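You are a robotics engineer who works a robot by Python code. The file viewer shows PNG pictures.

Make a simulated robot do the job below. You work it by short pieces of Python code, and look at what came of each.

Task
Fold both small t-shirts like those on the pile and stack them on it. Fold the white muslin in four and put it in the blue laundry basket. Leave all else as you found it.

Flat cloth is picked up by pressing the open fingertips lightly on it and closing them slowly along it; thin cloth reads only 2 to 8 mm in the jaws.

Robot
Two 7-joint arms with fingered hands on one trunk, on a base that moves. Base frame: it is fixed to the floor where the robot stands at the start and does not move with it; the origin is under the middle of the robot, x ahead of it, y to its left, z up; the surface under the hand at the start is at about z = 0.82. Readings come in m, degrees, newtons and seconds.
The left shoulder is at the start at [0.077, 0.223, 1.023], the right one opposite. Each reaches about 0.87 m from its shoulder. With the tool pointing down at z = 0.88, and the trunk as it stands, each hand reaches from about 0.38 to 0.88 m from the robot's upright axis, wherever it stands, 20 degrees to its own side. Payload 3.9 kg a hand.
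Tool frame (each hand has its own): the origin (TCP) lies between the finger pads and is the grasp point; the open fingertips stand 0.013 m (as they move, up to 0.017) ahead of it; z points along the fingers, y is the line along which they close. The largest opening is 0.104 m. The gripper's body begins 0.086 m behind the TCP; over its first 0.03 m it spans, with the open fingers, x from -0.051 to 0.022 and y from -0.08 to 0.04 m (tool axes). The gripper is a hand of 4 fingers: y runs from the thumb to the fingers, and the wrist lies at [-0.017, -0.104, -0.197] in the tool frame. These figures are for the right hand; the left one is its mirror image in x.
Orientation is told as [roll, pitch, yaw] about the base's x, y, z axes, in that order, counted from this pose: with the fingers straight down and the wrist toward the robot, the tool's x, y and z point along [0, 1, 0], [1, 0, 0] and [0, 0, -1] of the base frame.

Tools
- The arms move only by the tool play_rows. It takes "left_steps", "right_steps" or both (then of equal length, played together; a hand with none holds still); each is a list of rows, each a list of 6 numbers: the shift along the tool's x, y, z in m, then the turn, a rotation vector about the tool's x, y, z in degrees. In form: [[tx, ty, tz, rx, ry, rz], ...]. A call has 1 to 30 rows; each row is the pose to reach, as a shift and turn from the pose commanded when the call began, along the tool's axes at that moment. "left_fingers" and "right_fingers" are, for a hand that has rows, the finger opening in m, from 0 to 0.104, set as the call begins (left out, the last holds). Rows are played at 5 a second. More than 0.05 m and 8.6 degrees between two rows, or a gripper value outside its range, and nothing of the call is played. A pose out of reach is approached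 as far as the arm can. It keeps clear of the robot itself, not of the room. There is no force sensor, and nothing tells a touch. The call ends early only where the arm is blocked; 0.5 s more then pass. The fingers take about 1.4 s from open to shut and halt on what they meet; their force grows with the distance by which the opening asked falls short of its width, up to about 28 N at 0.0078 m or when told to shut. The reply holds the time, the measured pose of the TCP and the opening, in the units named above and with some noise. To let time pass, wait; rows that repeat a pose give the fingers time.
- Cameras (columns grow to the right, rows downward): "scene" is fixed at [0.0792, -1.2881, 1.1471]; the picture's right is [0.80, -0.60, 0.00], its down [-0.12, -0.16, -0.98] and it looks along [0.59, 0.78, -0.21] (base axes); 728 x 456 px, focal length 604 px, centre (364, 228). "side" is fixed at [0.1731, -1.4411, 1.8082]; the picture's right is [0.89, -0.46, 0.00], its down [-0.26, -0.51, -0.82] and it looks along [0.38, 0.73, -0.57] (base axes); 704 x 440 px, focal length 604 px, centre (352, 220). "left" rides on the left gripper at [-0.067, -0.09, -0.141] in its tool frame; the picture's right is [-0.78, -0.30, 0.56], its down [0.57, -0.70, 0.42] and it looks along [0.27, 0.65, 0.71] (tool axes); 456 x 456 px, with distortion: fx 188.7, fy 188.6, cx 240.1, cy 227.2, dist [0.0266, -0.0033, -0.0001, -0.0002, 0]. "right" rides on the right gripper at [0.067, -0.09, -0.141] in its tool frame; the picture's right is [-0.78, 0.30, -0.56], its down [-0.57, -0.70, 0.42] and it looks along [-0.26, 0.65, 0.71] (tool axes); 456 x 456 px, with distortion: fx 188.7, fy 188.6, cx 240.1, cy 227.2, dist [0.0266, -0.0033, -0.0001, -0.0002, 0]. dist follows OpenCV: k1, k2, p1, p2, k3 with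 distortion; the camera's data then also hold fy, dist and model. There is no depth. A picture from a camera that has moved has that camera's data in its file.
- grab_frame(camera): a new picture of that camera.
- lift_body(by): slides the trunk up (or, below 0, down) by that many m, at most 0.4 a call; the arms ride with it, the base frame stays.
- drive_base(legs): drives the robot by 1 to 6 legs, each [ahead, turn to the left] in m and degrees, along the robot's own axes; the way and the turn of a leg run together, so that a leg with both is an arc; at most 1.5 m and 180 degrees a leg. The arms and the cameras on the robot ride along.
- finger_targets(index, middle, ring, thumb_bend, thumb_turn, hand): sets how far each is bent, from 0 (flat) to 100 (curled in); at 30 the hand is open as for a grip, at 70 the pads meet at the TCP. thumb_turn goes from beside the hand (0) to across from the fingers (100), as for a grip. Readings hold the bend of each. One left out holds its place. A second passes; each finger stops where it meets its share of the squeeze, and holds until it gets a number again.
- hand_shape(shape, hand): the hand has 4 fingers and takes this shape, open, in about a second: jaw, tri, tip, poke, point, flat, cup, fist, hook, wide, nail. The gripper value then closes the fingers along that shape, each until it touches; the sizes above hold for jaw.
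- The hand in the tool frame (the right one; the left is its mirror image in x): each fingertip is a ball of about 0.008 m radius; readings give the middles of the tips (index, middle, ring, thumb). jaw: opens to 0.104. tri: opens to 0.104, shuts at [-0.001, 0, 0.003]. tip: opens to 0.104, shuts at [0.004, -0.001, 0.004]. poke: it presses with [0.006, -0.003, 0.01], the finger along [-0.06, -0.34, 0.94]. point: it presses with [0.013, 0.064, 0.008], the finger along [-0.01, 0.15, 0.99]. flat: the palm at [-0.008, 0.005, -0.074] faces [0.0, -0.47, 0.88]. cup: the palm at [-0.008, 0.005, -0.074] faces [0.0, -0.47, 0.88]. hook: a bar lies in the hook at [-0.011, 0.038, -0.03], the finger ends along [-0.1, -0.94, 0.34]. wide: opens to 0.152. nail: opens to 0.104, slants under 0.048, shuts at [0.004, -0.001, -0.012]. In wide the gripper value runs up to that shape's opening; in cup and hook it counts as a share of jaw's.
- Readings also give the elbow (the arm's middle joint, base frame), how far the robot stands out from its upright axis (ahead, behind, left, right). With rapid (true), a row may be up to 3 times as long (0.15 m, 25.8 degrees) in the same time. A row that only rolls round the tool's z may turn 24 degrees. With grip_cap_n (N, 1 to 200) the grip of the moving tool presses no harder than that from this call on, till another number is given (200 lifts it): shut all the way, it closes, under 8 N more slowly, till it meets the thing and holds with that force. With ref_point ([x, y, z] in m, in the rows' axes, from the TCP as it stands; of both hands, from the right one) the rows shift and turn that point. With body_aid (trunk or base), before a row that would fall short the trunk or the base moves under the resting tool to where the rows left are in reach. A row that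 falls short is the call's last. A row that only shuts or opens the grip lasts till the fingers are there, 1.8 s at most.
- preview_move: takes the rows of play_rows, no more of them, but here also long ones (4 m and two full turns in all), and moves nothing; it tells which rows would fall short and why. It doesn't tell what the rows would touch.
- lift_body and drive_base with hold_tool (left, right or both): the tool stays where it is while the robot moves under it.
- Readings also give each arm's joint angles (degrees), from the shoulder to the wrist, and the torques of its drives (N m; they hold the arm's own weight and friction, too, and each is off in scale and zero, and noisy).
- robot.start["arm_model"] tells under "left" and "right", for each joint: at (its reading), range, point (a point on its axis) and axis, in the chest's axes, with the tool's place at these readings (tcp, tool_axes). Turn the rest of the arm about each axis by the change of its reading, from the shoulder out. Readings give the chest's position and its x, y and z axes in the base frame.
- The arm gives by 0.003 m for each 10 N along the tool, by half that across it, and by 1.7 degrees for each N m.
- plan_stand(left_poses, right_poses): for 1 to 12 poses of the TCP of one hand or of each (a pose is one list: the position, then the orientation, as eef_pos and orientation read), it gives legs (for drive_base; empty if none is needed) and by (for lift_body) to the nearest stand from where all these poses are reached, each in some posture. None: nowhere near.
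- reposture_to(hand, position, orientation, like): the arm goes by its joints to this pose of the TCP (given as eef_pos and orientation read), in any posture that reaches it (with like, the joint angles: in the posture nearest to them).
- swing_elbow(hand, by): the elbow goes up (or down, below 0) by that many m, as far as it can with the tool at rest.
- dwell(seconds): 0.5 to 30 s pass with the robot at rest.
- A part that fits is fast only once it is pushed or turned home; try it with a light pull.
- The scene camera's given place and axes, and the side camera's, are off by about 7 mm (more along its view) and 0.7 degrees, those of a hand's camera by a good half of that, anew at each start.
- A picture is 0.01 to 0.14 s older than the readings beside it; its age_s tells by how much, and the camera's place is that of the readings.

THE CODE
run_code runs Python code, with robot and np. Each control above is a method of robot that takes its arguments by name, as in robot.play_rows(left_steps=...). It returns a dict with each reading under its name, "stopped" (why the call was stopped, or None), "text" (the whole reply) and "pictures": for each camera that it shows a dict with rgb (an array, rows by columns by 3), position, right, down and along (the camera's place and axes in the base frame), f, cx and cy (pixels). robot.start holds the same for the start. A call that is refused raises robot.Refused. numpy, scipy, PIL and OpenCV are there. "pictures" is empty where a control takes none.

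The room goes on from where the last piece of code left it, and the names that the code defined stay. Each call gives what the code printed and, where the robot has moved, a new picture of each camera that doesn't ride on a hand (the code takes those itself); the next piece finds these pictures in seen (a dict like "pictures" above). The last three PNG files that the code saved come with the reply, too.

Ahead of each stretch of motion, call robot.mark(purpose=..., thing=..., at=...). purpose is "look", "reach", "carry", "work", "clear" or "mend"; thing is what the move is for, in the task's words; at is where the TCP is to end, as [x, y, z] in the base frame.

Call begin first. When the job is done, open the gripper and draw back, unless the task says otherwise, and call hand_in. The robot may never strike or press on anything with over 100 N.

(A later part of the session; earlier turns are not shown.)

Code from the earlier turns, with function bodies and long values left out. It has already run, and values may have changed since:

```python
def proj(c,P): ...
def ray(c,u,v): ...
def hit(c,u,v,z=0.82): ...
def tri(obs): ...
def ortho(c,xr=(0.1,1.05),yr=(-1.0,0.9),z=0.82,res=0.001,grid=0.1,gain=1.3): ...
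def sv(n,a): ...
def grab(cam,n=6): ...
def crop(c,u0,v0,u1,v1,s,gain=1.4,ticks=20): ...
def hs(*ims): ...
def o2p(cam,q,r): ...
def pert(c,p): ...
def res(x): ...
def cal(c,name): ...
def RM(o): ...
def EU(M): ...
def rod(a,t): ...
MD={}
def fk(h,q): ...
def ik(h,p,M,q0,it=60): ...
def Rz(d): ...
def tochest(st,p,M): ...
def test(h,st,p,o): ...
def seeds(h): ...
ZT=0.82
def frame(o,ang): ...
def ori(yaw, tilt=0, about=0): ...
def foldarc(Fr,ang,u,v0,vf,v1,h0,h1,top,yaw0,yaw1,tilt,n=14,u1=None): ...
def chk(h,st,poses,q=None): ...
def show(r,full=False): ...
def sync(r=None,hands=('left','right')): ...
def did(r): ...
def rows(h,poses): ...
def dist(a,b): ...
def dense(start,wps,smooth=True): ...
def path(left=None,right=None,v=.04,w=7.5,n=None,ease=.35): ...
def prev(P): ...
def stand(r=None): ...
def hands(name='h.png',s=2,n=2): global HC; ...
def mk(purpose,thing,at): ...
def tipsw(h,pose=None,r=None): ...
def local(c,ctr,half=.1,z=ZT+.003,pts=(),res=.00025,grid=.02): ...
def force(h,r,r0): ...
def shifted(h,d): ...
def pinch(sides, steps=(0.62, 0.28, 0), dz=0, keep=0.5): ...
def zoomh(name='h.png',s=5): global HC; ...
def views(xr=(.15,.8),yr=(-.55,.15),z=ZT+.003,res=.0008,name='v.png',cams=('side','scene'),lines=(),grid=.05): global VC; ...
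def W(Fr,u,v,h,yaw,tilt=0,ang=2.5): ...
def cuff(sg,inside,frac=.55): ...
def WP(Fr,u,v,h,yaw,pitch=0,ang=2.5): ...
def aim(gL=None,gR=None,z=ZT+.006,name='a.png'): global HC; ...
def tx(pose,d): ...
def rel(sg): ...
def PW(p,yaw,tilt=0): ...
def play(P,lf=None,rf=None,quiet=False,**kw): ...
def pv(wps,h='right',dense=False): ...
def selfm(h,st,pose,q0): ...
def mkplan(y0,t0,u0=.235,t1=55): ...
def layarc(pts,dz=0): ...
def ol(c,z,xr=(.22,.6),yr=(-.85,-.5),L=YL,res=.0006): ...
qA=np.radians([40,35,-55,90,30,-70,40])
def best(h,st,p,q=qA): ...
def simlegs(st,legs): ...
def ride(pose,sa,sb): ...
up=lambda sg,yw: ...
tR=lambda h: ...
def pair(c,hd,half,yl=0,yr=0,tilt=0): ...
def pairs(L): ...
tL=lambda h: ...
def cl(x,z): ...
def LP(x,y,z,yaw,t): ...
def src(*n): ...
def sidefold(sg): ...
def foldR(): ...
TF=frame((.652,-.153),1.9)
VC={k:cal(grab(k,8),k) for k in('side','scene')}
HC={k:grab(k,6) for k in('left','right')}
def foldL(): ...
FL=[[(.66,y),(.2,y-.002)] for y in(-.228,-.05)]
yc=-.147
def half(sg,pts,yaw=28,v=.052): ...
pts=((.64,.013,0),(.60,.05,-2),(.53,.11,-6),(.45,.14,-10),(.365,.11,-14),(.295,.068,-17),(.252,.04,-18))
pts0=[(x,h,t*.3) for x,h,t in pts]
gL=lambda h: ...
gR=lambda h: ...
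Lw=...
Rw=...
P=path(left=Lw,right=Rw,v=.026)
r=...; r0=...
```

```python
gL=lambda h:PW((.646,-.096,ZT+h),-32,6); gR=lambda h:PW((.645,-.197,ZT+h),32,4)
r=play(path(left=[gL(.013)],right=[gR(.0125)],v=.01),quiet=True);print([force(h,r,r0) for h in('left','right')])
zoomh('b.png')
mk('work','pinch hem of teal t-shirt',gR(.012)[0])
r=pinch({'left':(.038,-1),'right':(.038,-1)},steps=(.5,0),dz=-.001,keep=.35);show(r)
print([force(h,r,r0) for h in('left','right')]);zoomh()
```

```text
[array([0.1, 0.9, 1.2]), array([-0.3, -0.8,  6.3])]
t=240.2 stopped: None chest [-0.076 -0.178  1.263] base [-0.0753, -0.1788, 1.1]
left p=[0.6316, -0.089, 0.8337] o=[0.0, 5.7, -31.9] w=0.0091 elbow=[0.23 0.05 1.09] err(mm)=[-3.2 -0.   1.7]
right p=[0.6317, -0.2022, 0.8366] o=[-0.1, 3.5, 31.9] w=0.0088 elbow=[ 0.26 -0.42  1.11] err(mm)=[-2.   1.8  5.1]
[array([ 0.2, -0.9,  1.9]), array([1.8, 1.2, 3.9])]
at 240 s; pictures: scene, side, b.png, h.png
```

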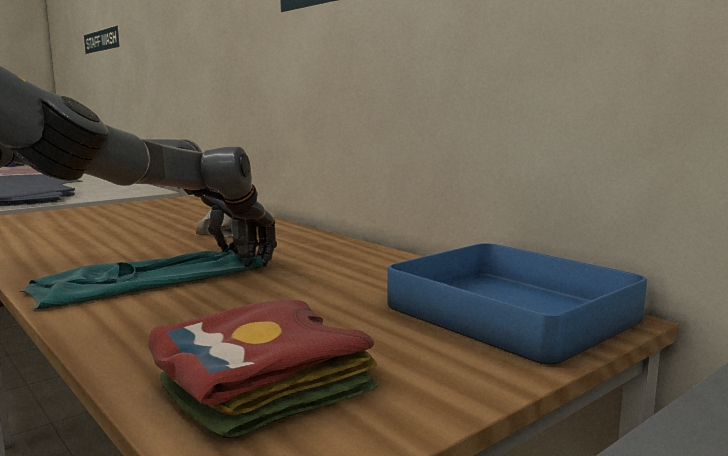

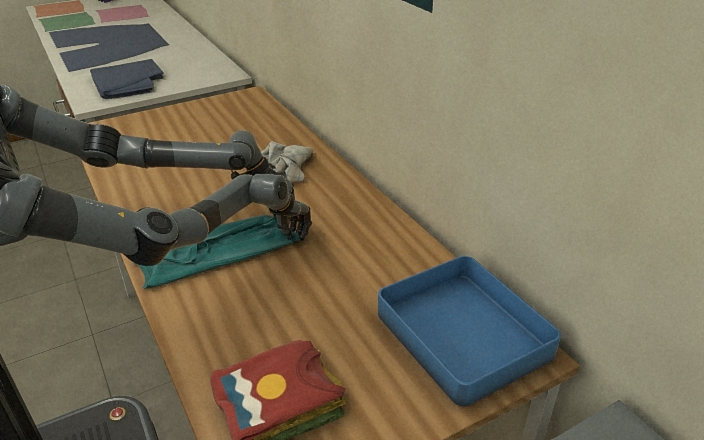

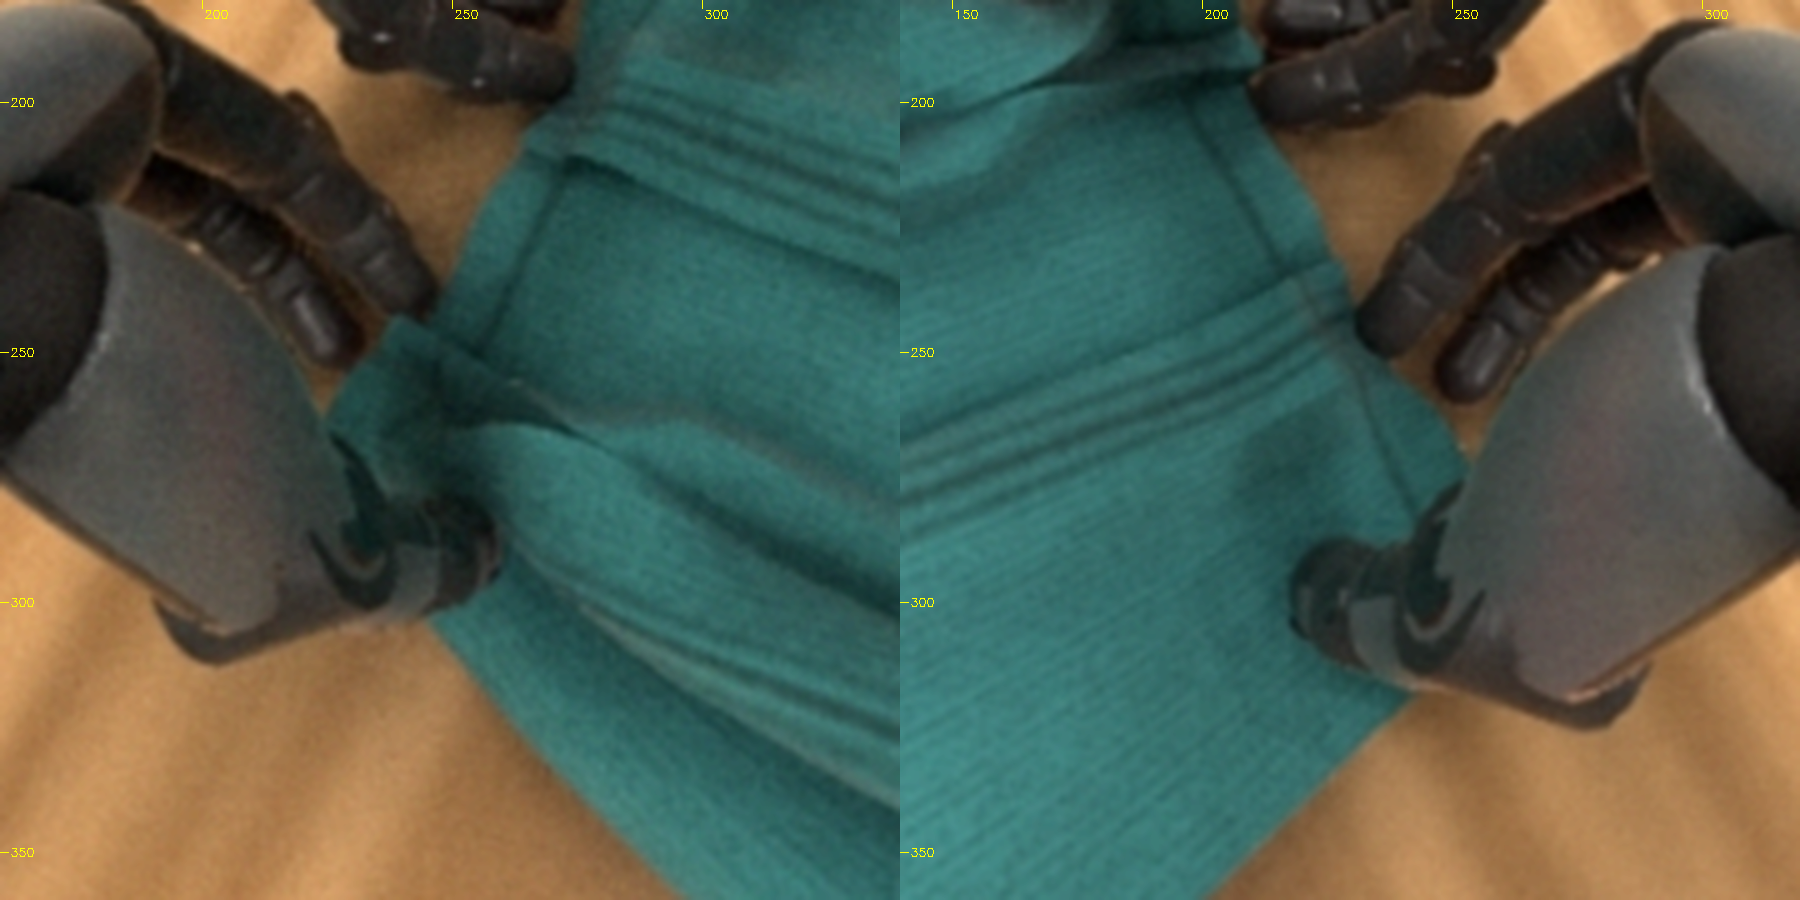

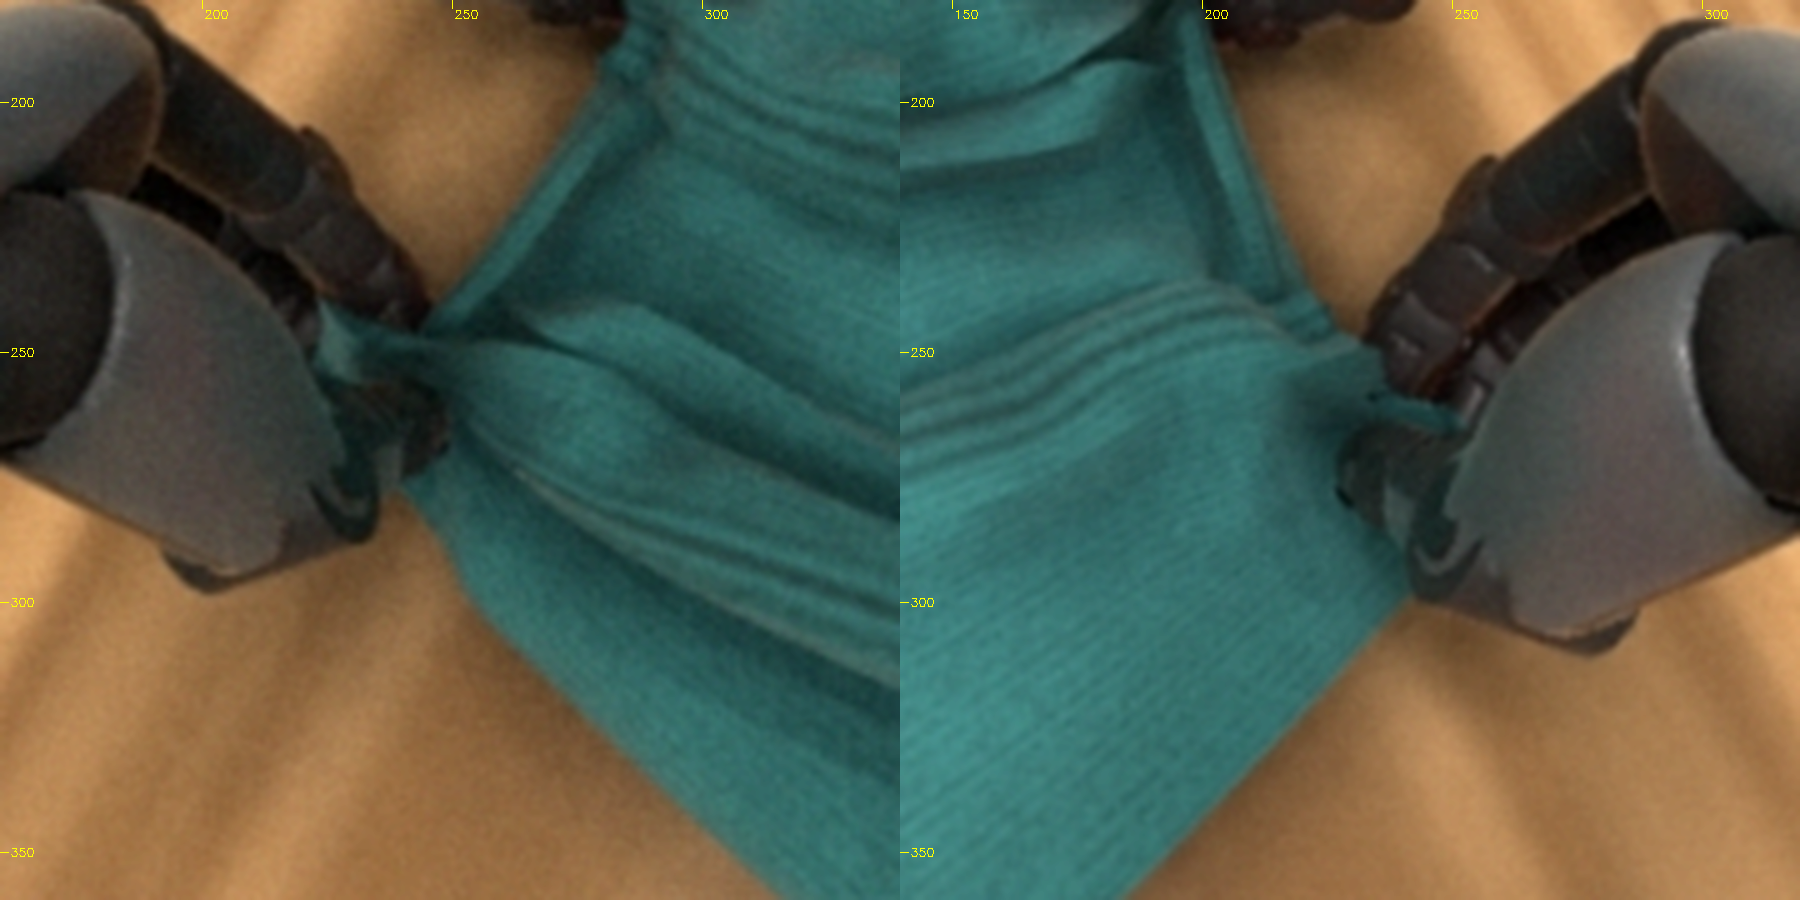

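```python
yc=-.146
pts=((.597,.05,-1),(.53,.108,-5),(.452,.138,-10),(.37,.11,-14),(.305,.072,-17))
P=path(left=half(1,pts,32,.056),right=half(-1,pts,32,.056),v=.026)
r=prev({'left':P['left']+half(1,[(.258,.04,-18)],32,.056),'right':P['right']+half(-1,[(.258,.04,-18)],32,.056)})
if 'every row' in r['text']:
    mk('work','fold teal t-shirt in half',(.262,-.202,.862))
    r=play(P)
views(xr=(.15,.75),yr=(-.5,.15),lines=FL,z=ZT+.008);hands()
sv('b.png',crop(VC['scene'],0,200,290,330,6,1.8))
```

```text
preview: every row is in reach
left fingertips at the last pose, as now bent (base frame): [[0.262, -0.103, 0.859], [0.269, -0.085, 0.861], [0.273, -0.066, 0.866], [0.251, -0.088, 0.86]]
right fingertips at the last pose, as now bent (base frame): [[0.261, -0.19, 0.859], [0.27, -0.207, 0.862], [0.274, -0.225, 0.867], [0.25, -0.205, 0.859]]
t=245.5 stopped: None chest [-0.076 -0.178  1.264] base [-0.0753, -0.1788, 1.1]
left p=[0.301, -0.0896, 0.8929] o=[9.5, -14.5, -33.3] w=0.0018 elbow=[-0.12  0.17  1.02] err(mm)=[-4.   0.4  0.9]
right p=[0.3019, -0.2024, 0.8937] o=[-9.4, -14.3, 33.2] w=0.0034 elbow=[ 0.03 -0.59  1.04] err(mm)=[-3.1 -0.4  1.7]
at 245 s; pictures: scene, side, v.png, h.png, b.png
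```

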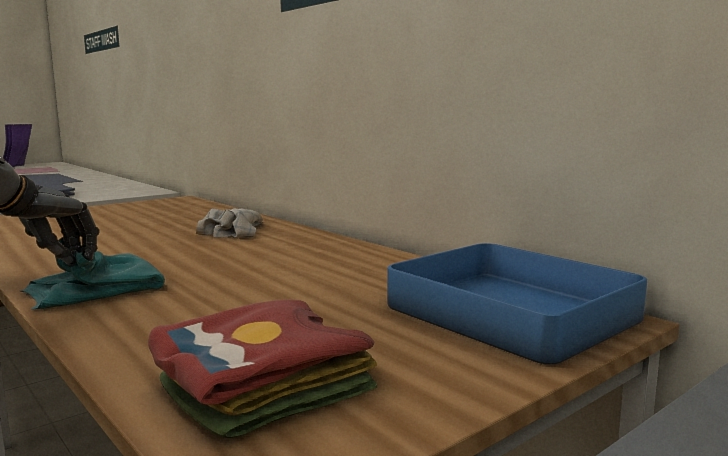

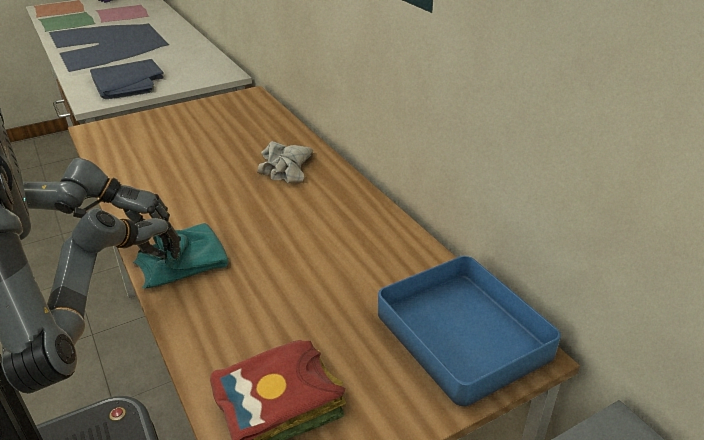

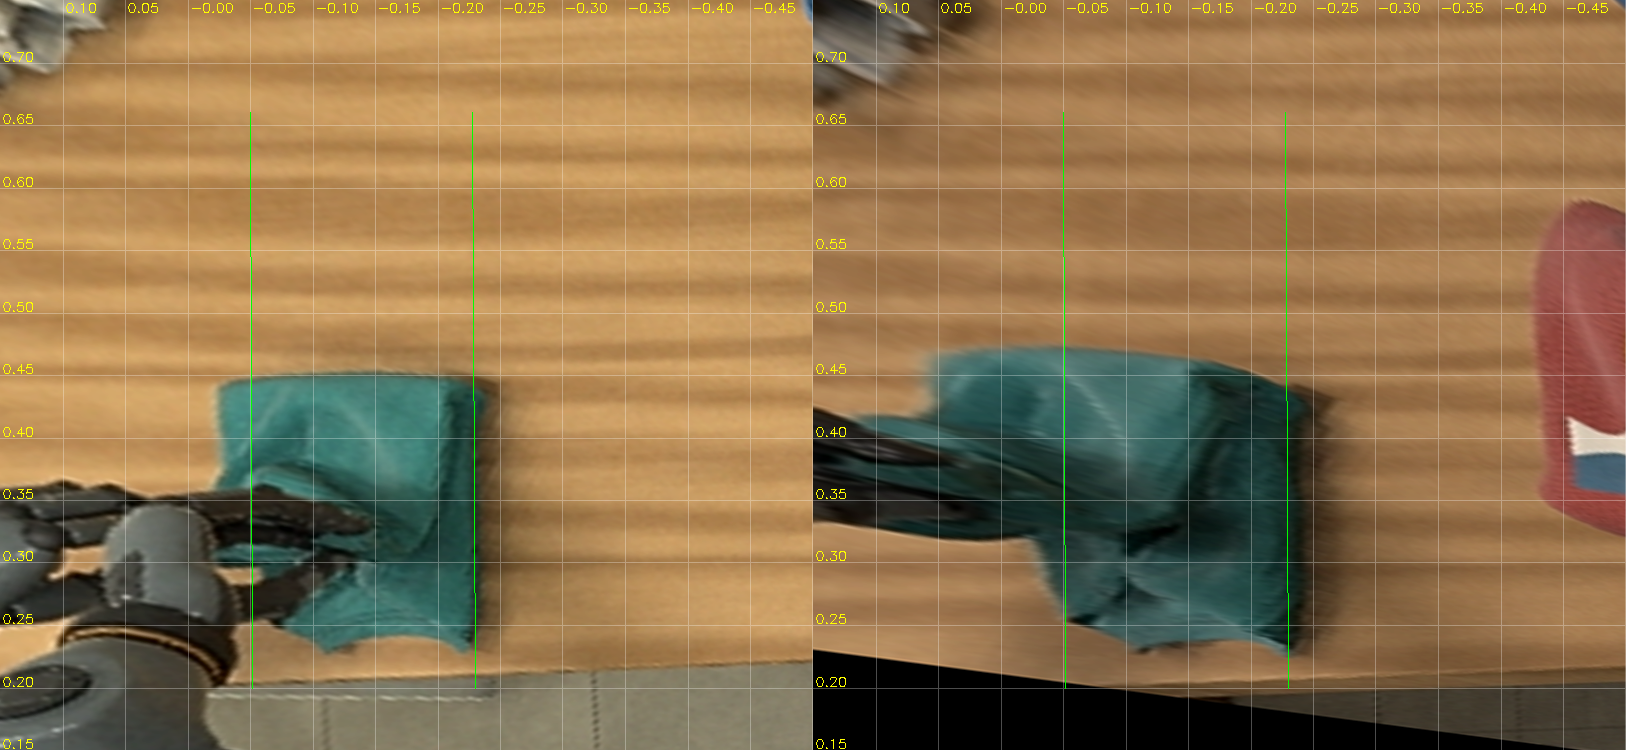

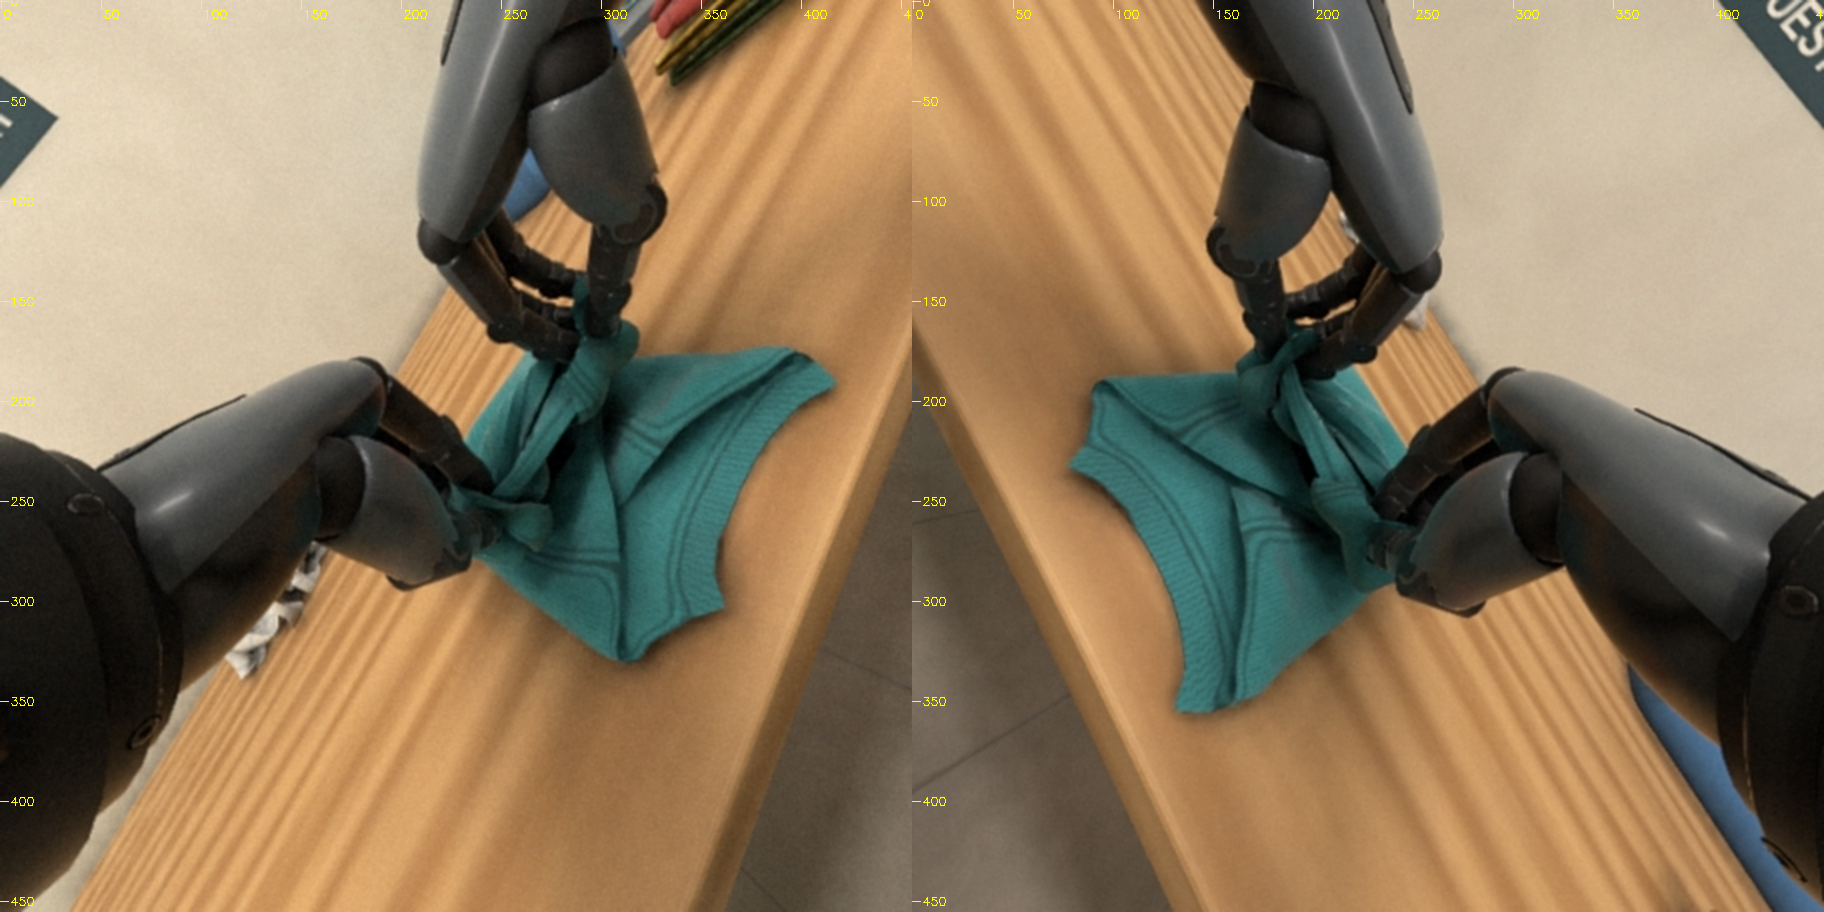

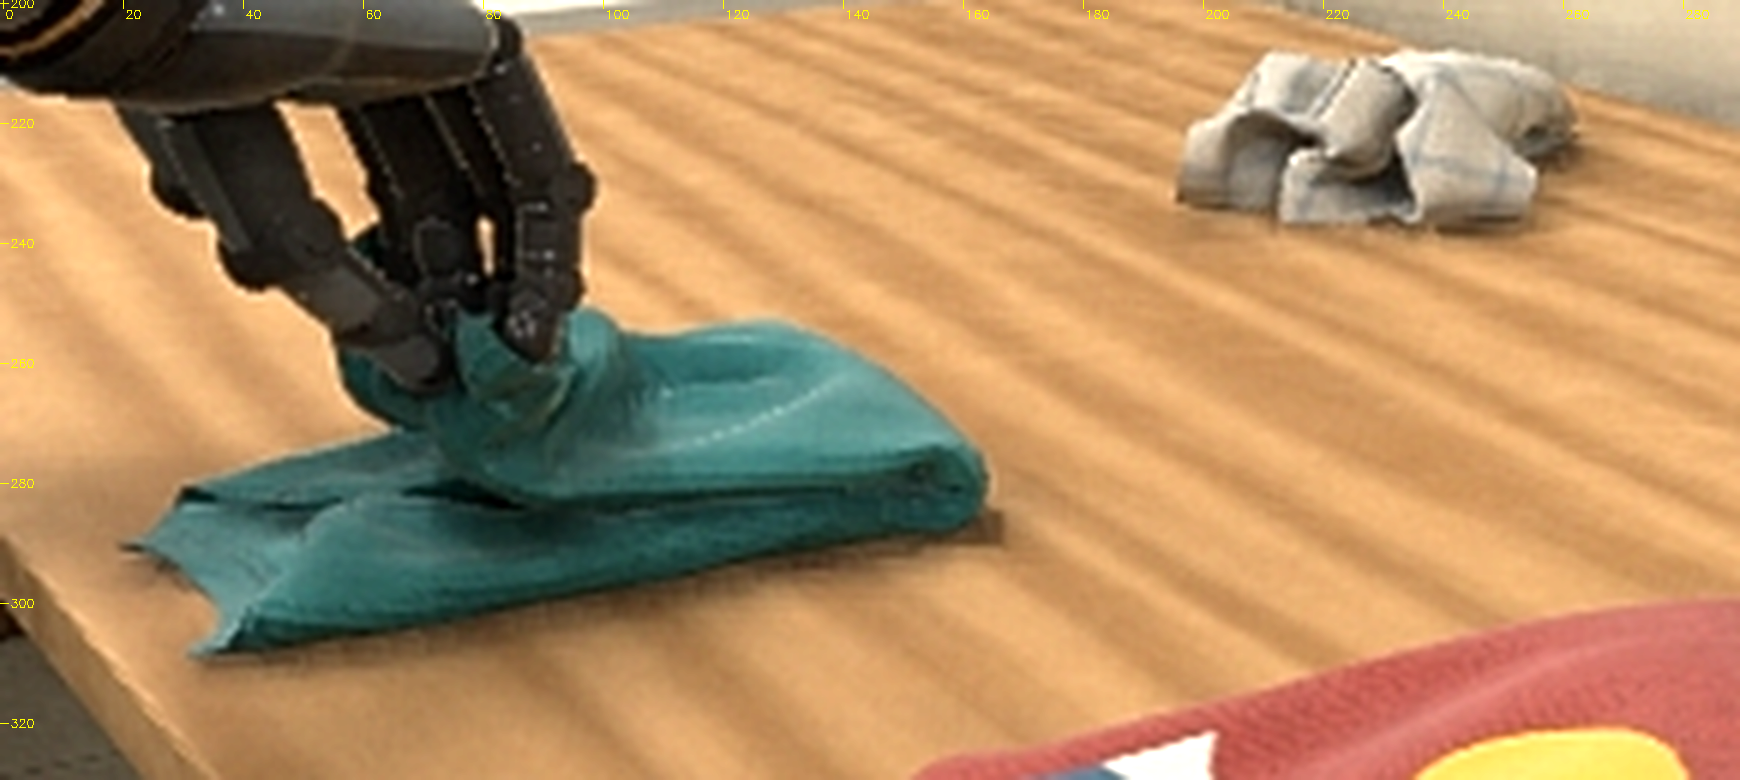

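```python
dn=[(.285,.056,-18),(.272,.043,-18)]
rel=[(.256,.046,-16),(.238,.055,-13),(.245,.085,-10),(.31,.12,-6),(.41,.11,0)]
A=dict(left=half(1,dn,32,.057),right=half(-1,dn,32,.057));B=dict(left=half(1,rel,32,.057),right=half(-1,rel,32,.057))
r=prev({h:A[h]+B[h] for h in A})
if 'every row' in r['text']:
    r=play(path(**A,v=.014),quiet=True)
    mk('clear','hem of teal t-shirt',(.41,-.2,.93))
    r=play(path(**B,v=.02),lf=.036,rf=.036)
views(xr=(.15,.6),yr=(-.35,.05),lines=FL,z=ZT+.015,res=.0006);hands()
sv('b.png',crop(VC['scene'],0,200,290,330,6,1.8))
```

```text
preview: left hand would fall short: row 5, 6 (row 5: joint 4 at its end (1 is at the shoulder); short by 0.007 m and 1.0 degrees; another posture of the arm reaches the last pose; with body_aid the robot looks for a place from which the rows are in reach)
left fingertips at the last pose, as now bent (base frame): [[0.412, -0.102, 0.926], [0.419, -0.084, 0.927], [0.424, -0.064, 0.93], [0.403, -0.087, 0.931]]
right fingertips at the last pose, as now bent (base frame): [[0.413, -0.19, 0.928], [0.421, -0.207, 0.927], [0.425, -0.227, 0.932], [0.402, -0.205, 0.931]]
at 245 s; pictures: scene, side, v.png, h.png, b.png
```

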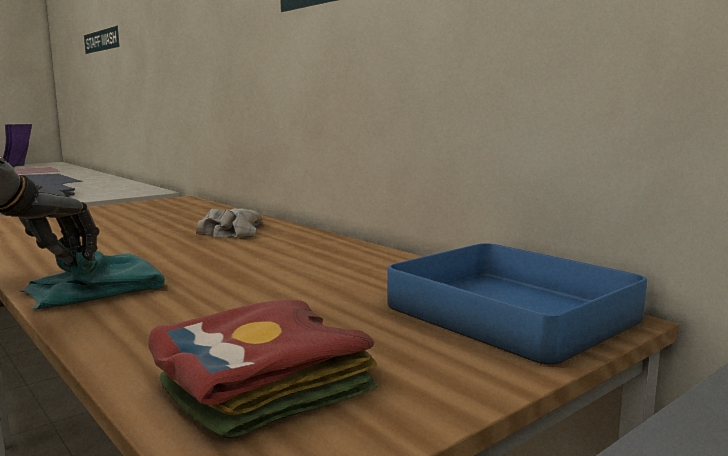

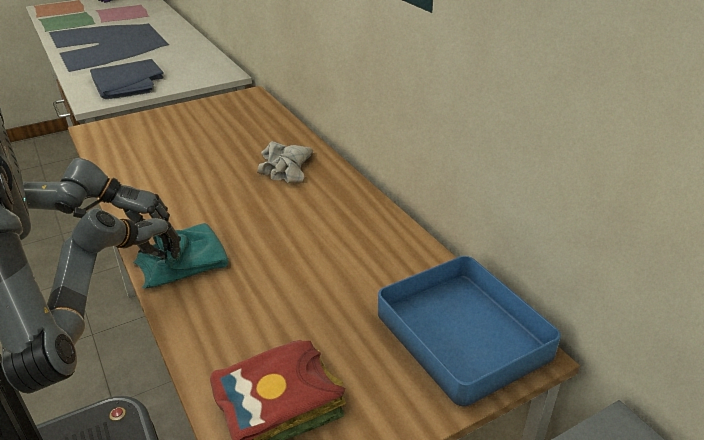

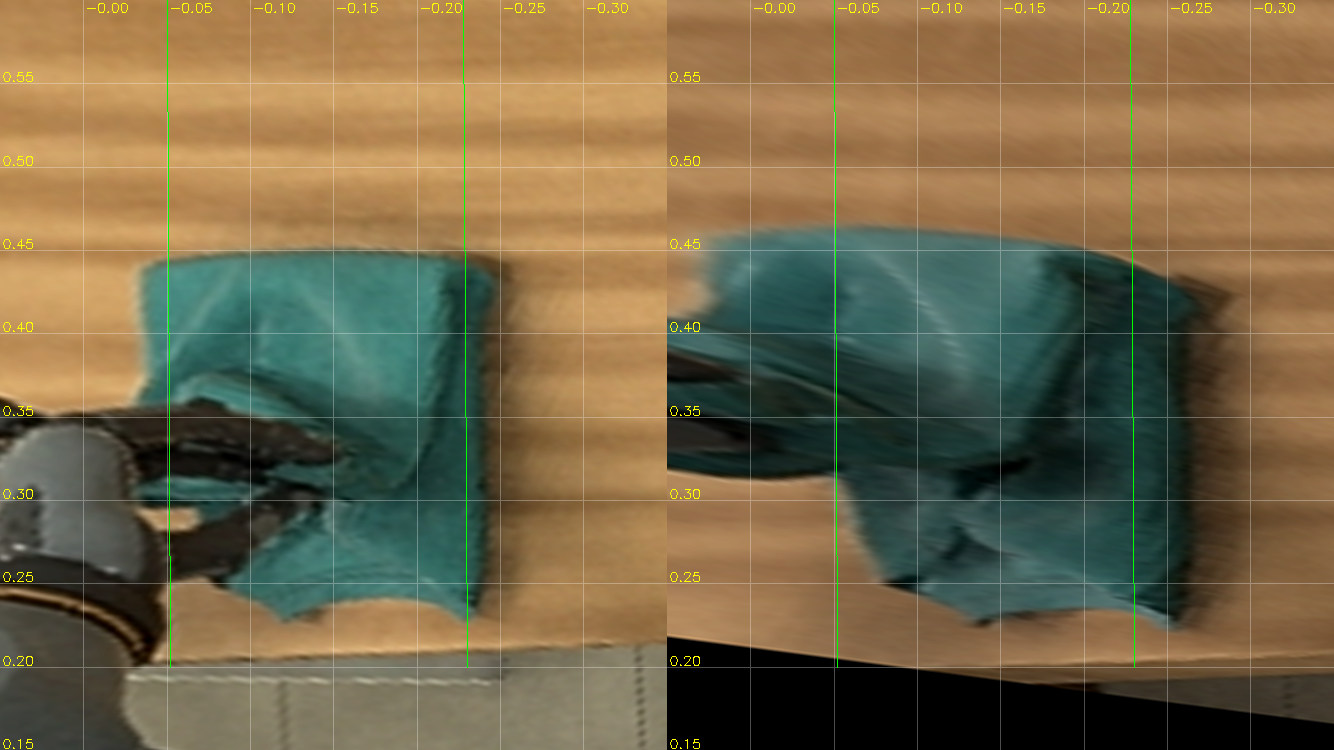

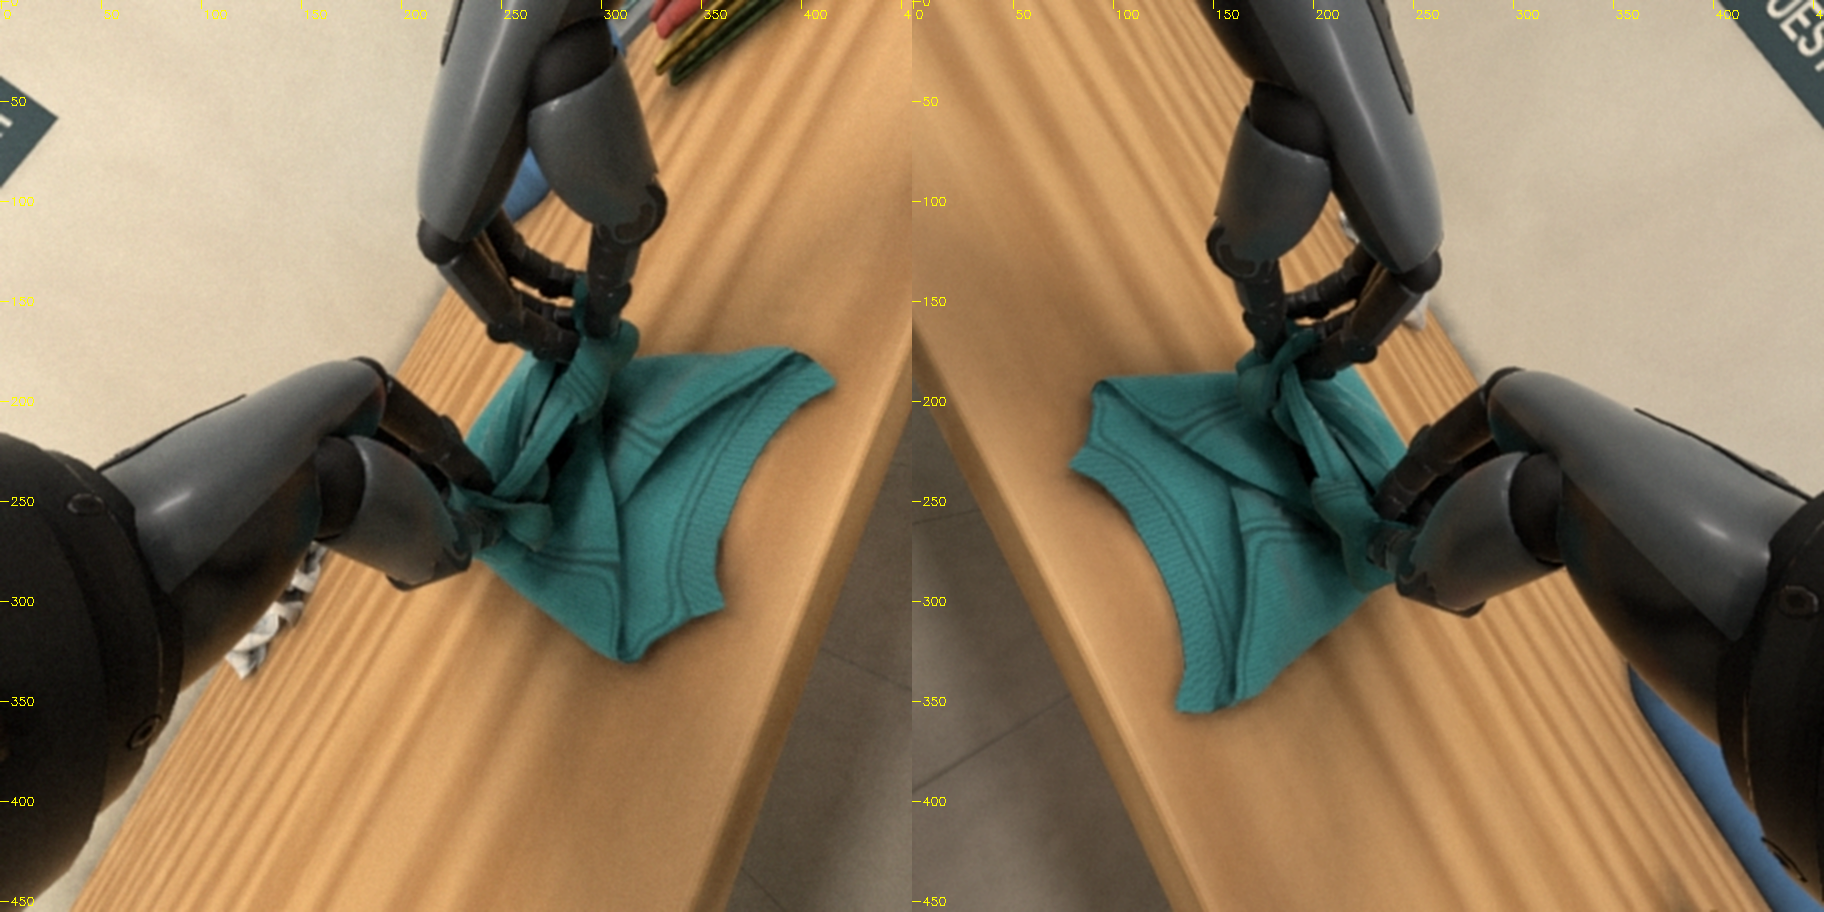

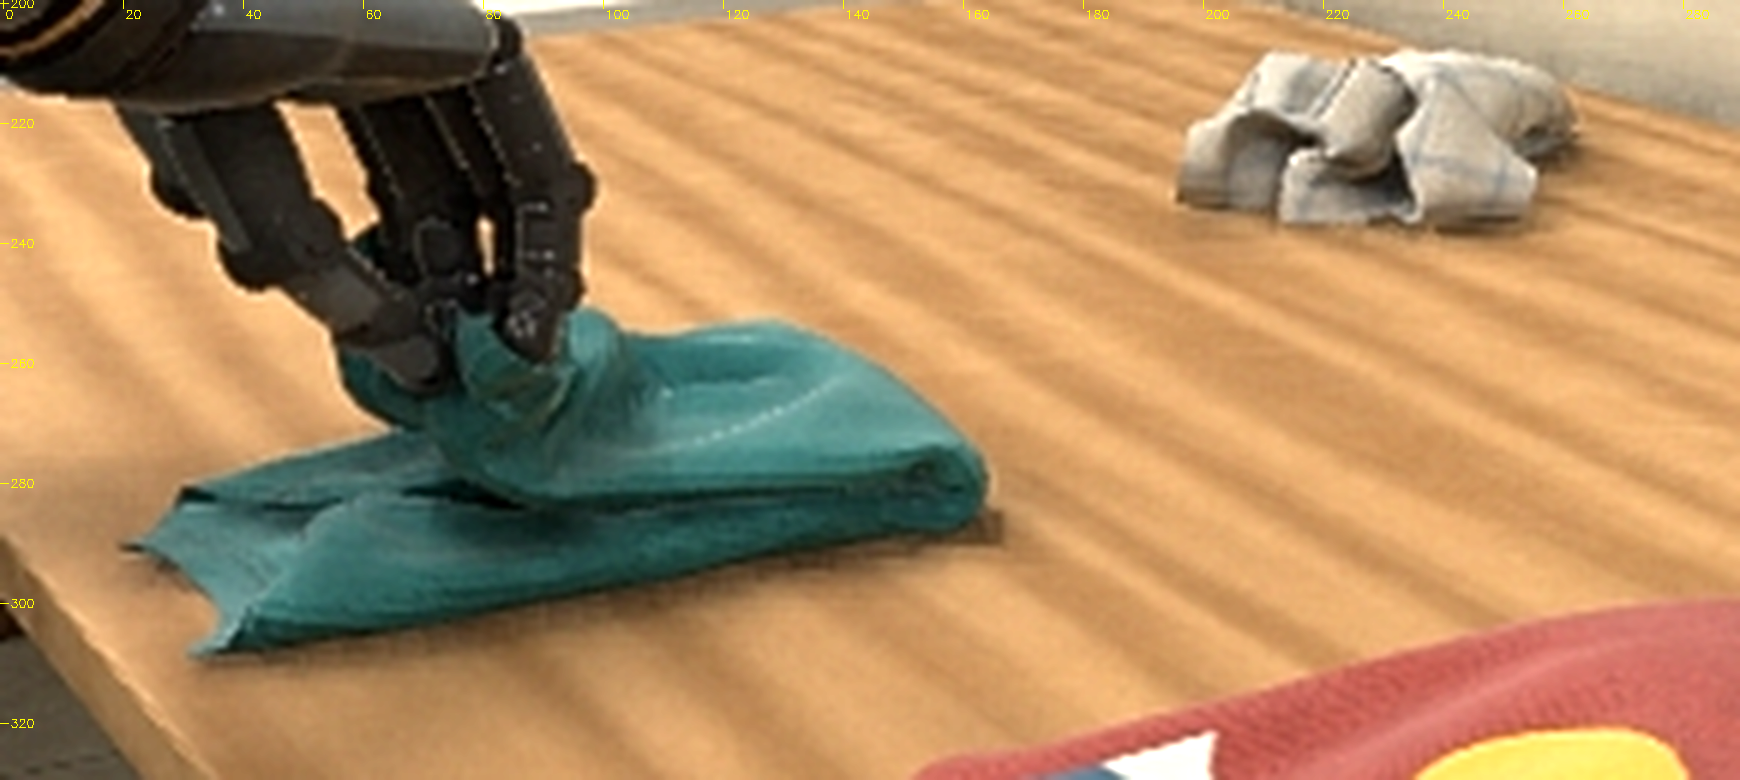

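```python
for rel in ([(.256,.046,-19),(.24,.053,-20),(.258,.08,-20),(.33,.112,-14),(.41,.11,-4)],[(.258,.046,-20),(.245,.052,-23),(.268,.078,-24),(.34,.108,-18),(.42,.11,-6)]):
    B=dict(left=half(1,rel,30,.056),right=half(-1,rel,30,.058))
    r=prev({h:A[h]+B[h] for h in A})
    if 'every row' in r['text']: break
if 'every row' in r['text']:
    r=play(path(**A,v=.014),quiet=True)
    mk('clear','hem of teal t-shirt',(.41,-.2,.93))
    r=play(path(**B,v=.02),lf=.036,rf=.036)
    views(xr=(.15,.6),yr=(-.35,.05),lines=FL,z=ZT+.015,res=.0006);hands()
    sv('b.png',crop(VC['scene'],0,200,290,330,6,1.8))
```

```text
preview: every row is in reach
left fingertips at the last pose, as now bent (base frame): [[0.413, -0.103, 0.927], [0.419, -0.084, 0.928], [0.423, -0.065, 0.932], [0.403, -0.089, 0.931]]
right fingertips at the last pose, as now bent (base frame): [[0.413, -0.192, 0.928], [0.421, -0.209, 0.928], [0.424, -0.229, 0.933], [0.402, -0.206, 0.93]]
t=249.7 stopped: None chest [-0.075 -0.178  1.263] base [-0.0753, -0.1788, 1.1]
left p=[0.4064, -0.0896, 0.9319] o=[2.0, -3.8, -30.0] w=0.0355 elbow=[0.03 0.14 0.99] err(mm)=[-3.6  0.4  1.9]
right p=[0.4068, -0.204, 0.9315] o=[-1.8, -3.6, 30.2] w=0.0361 elbow=[ 0.12 -0.56  1.05] err(mm)=[-3.2  0.   1.5]
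at 250 s; pictures: scene, side, v.png, h.png, b.png
```

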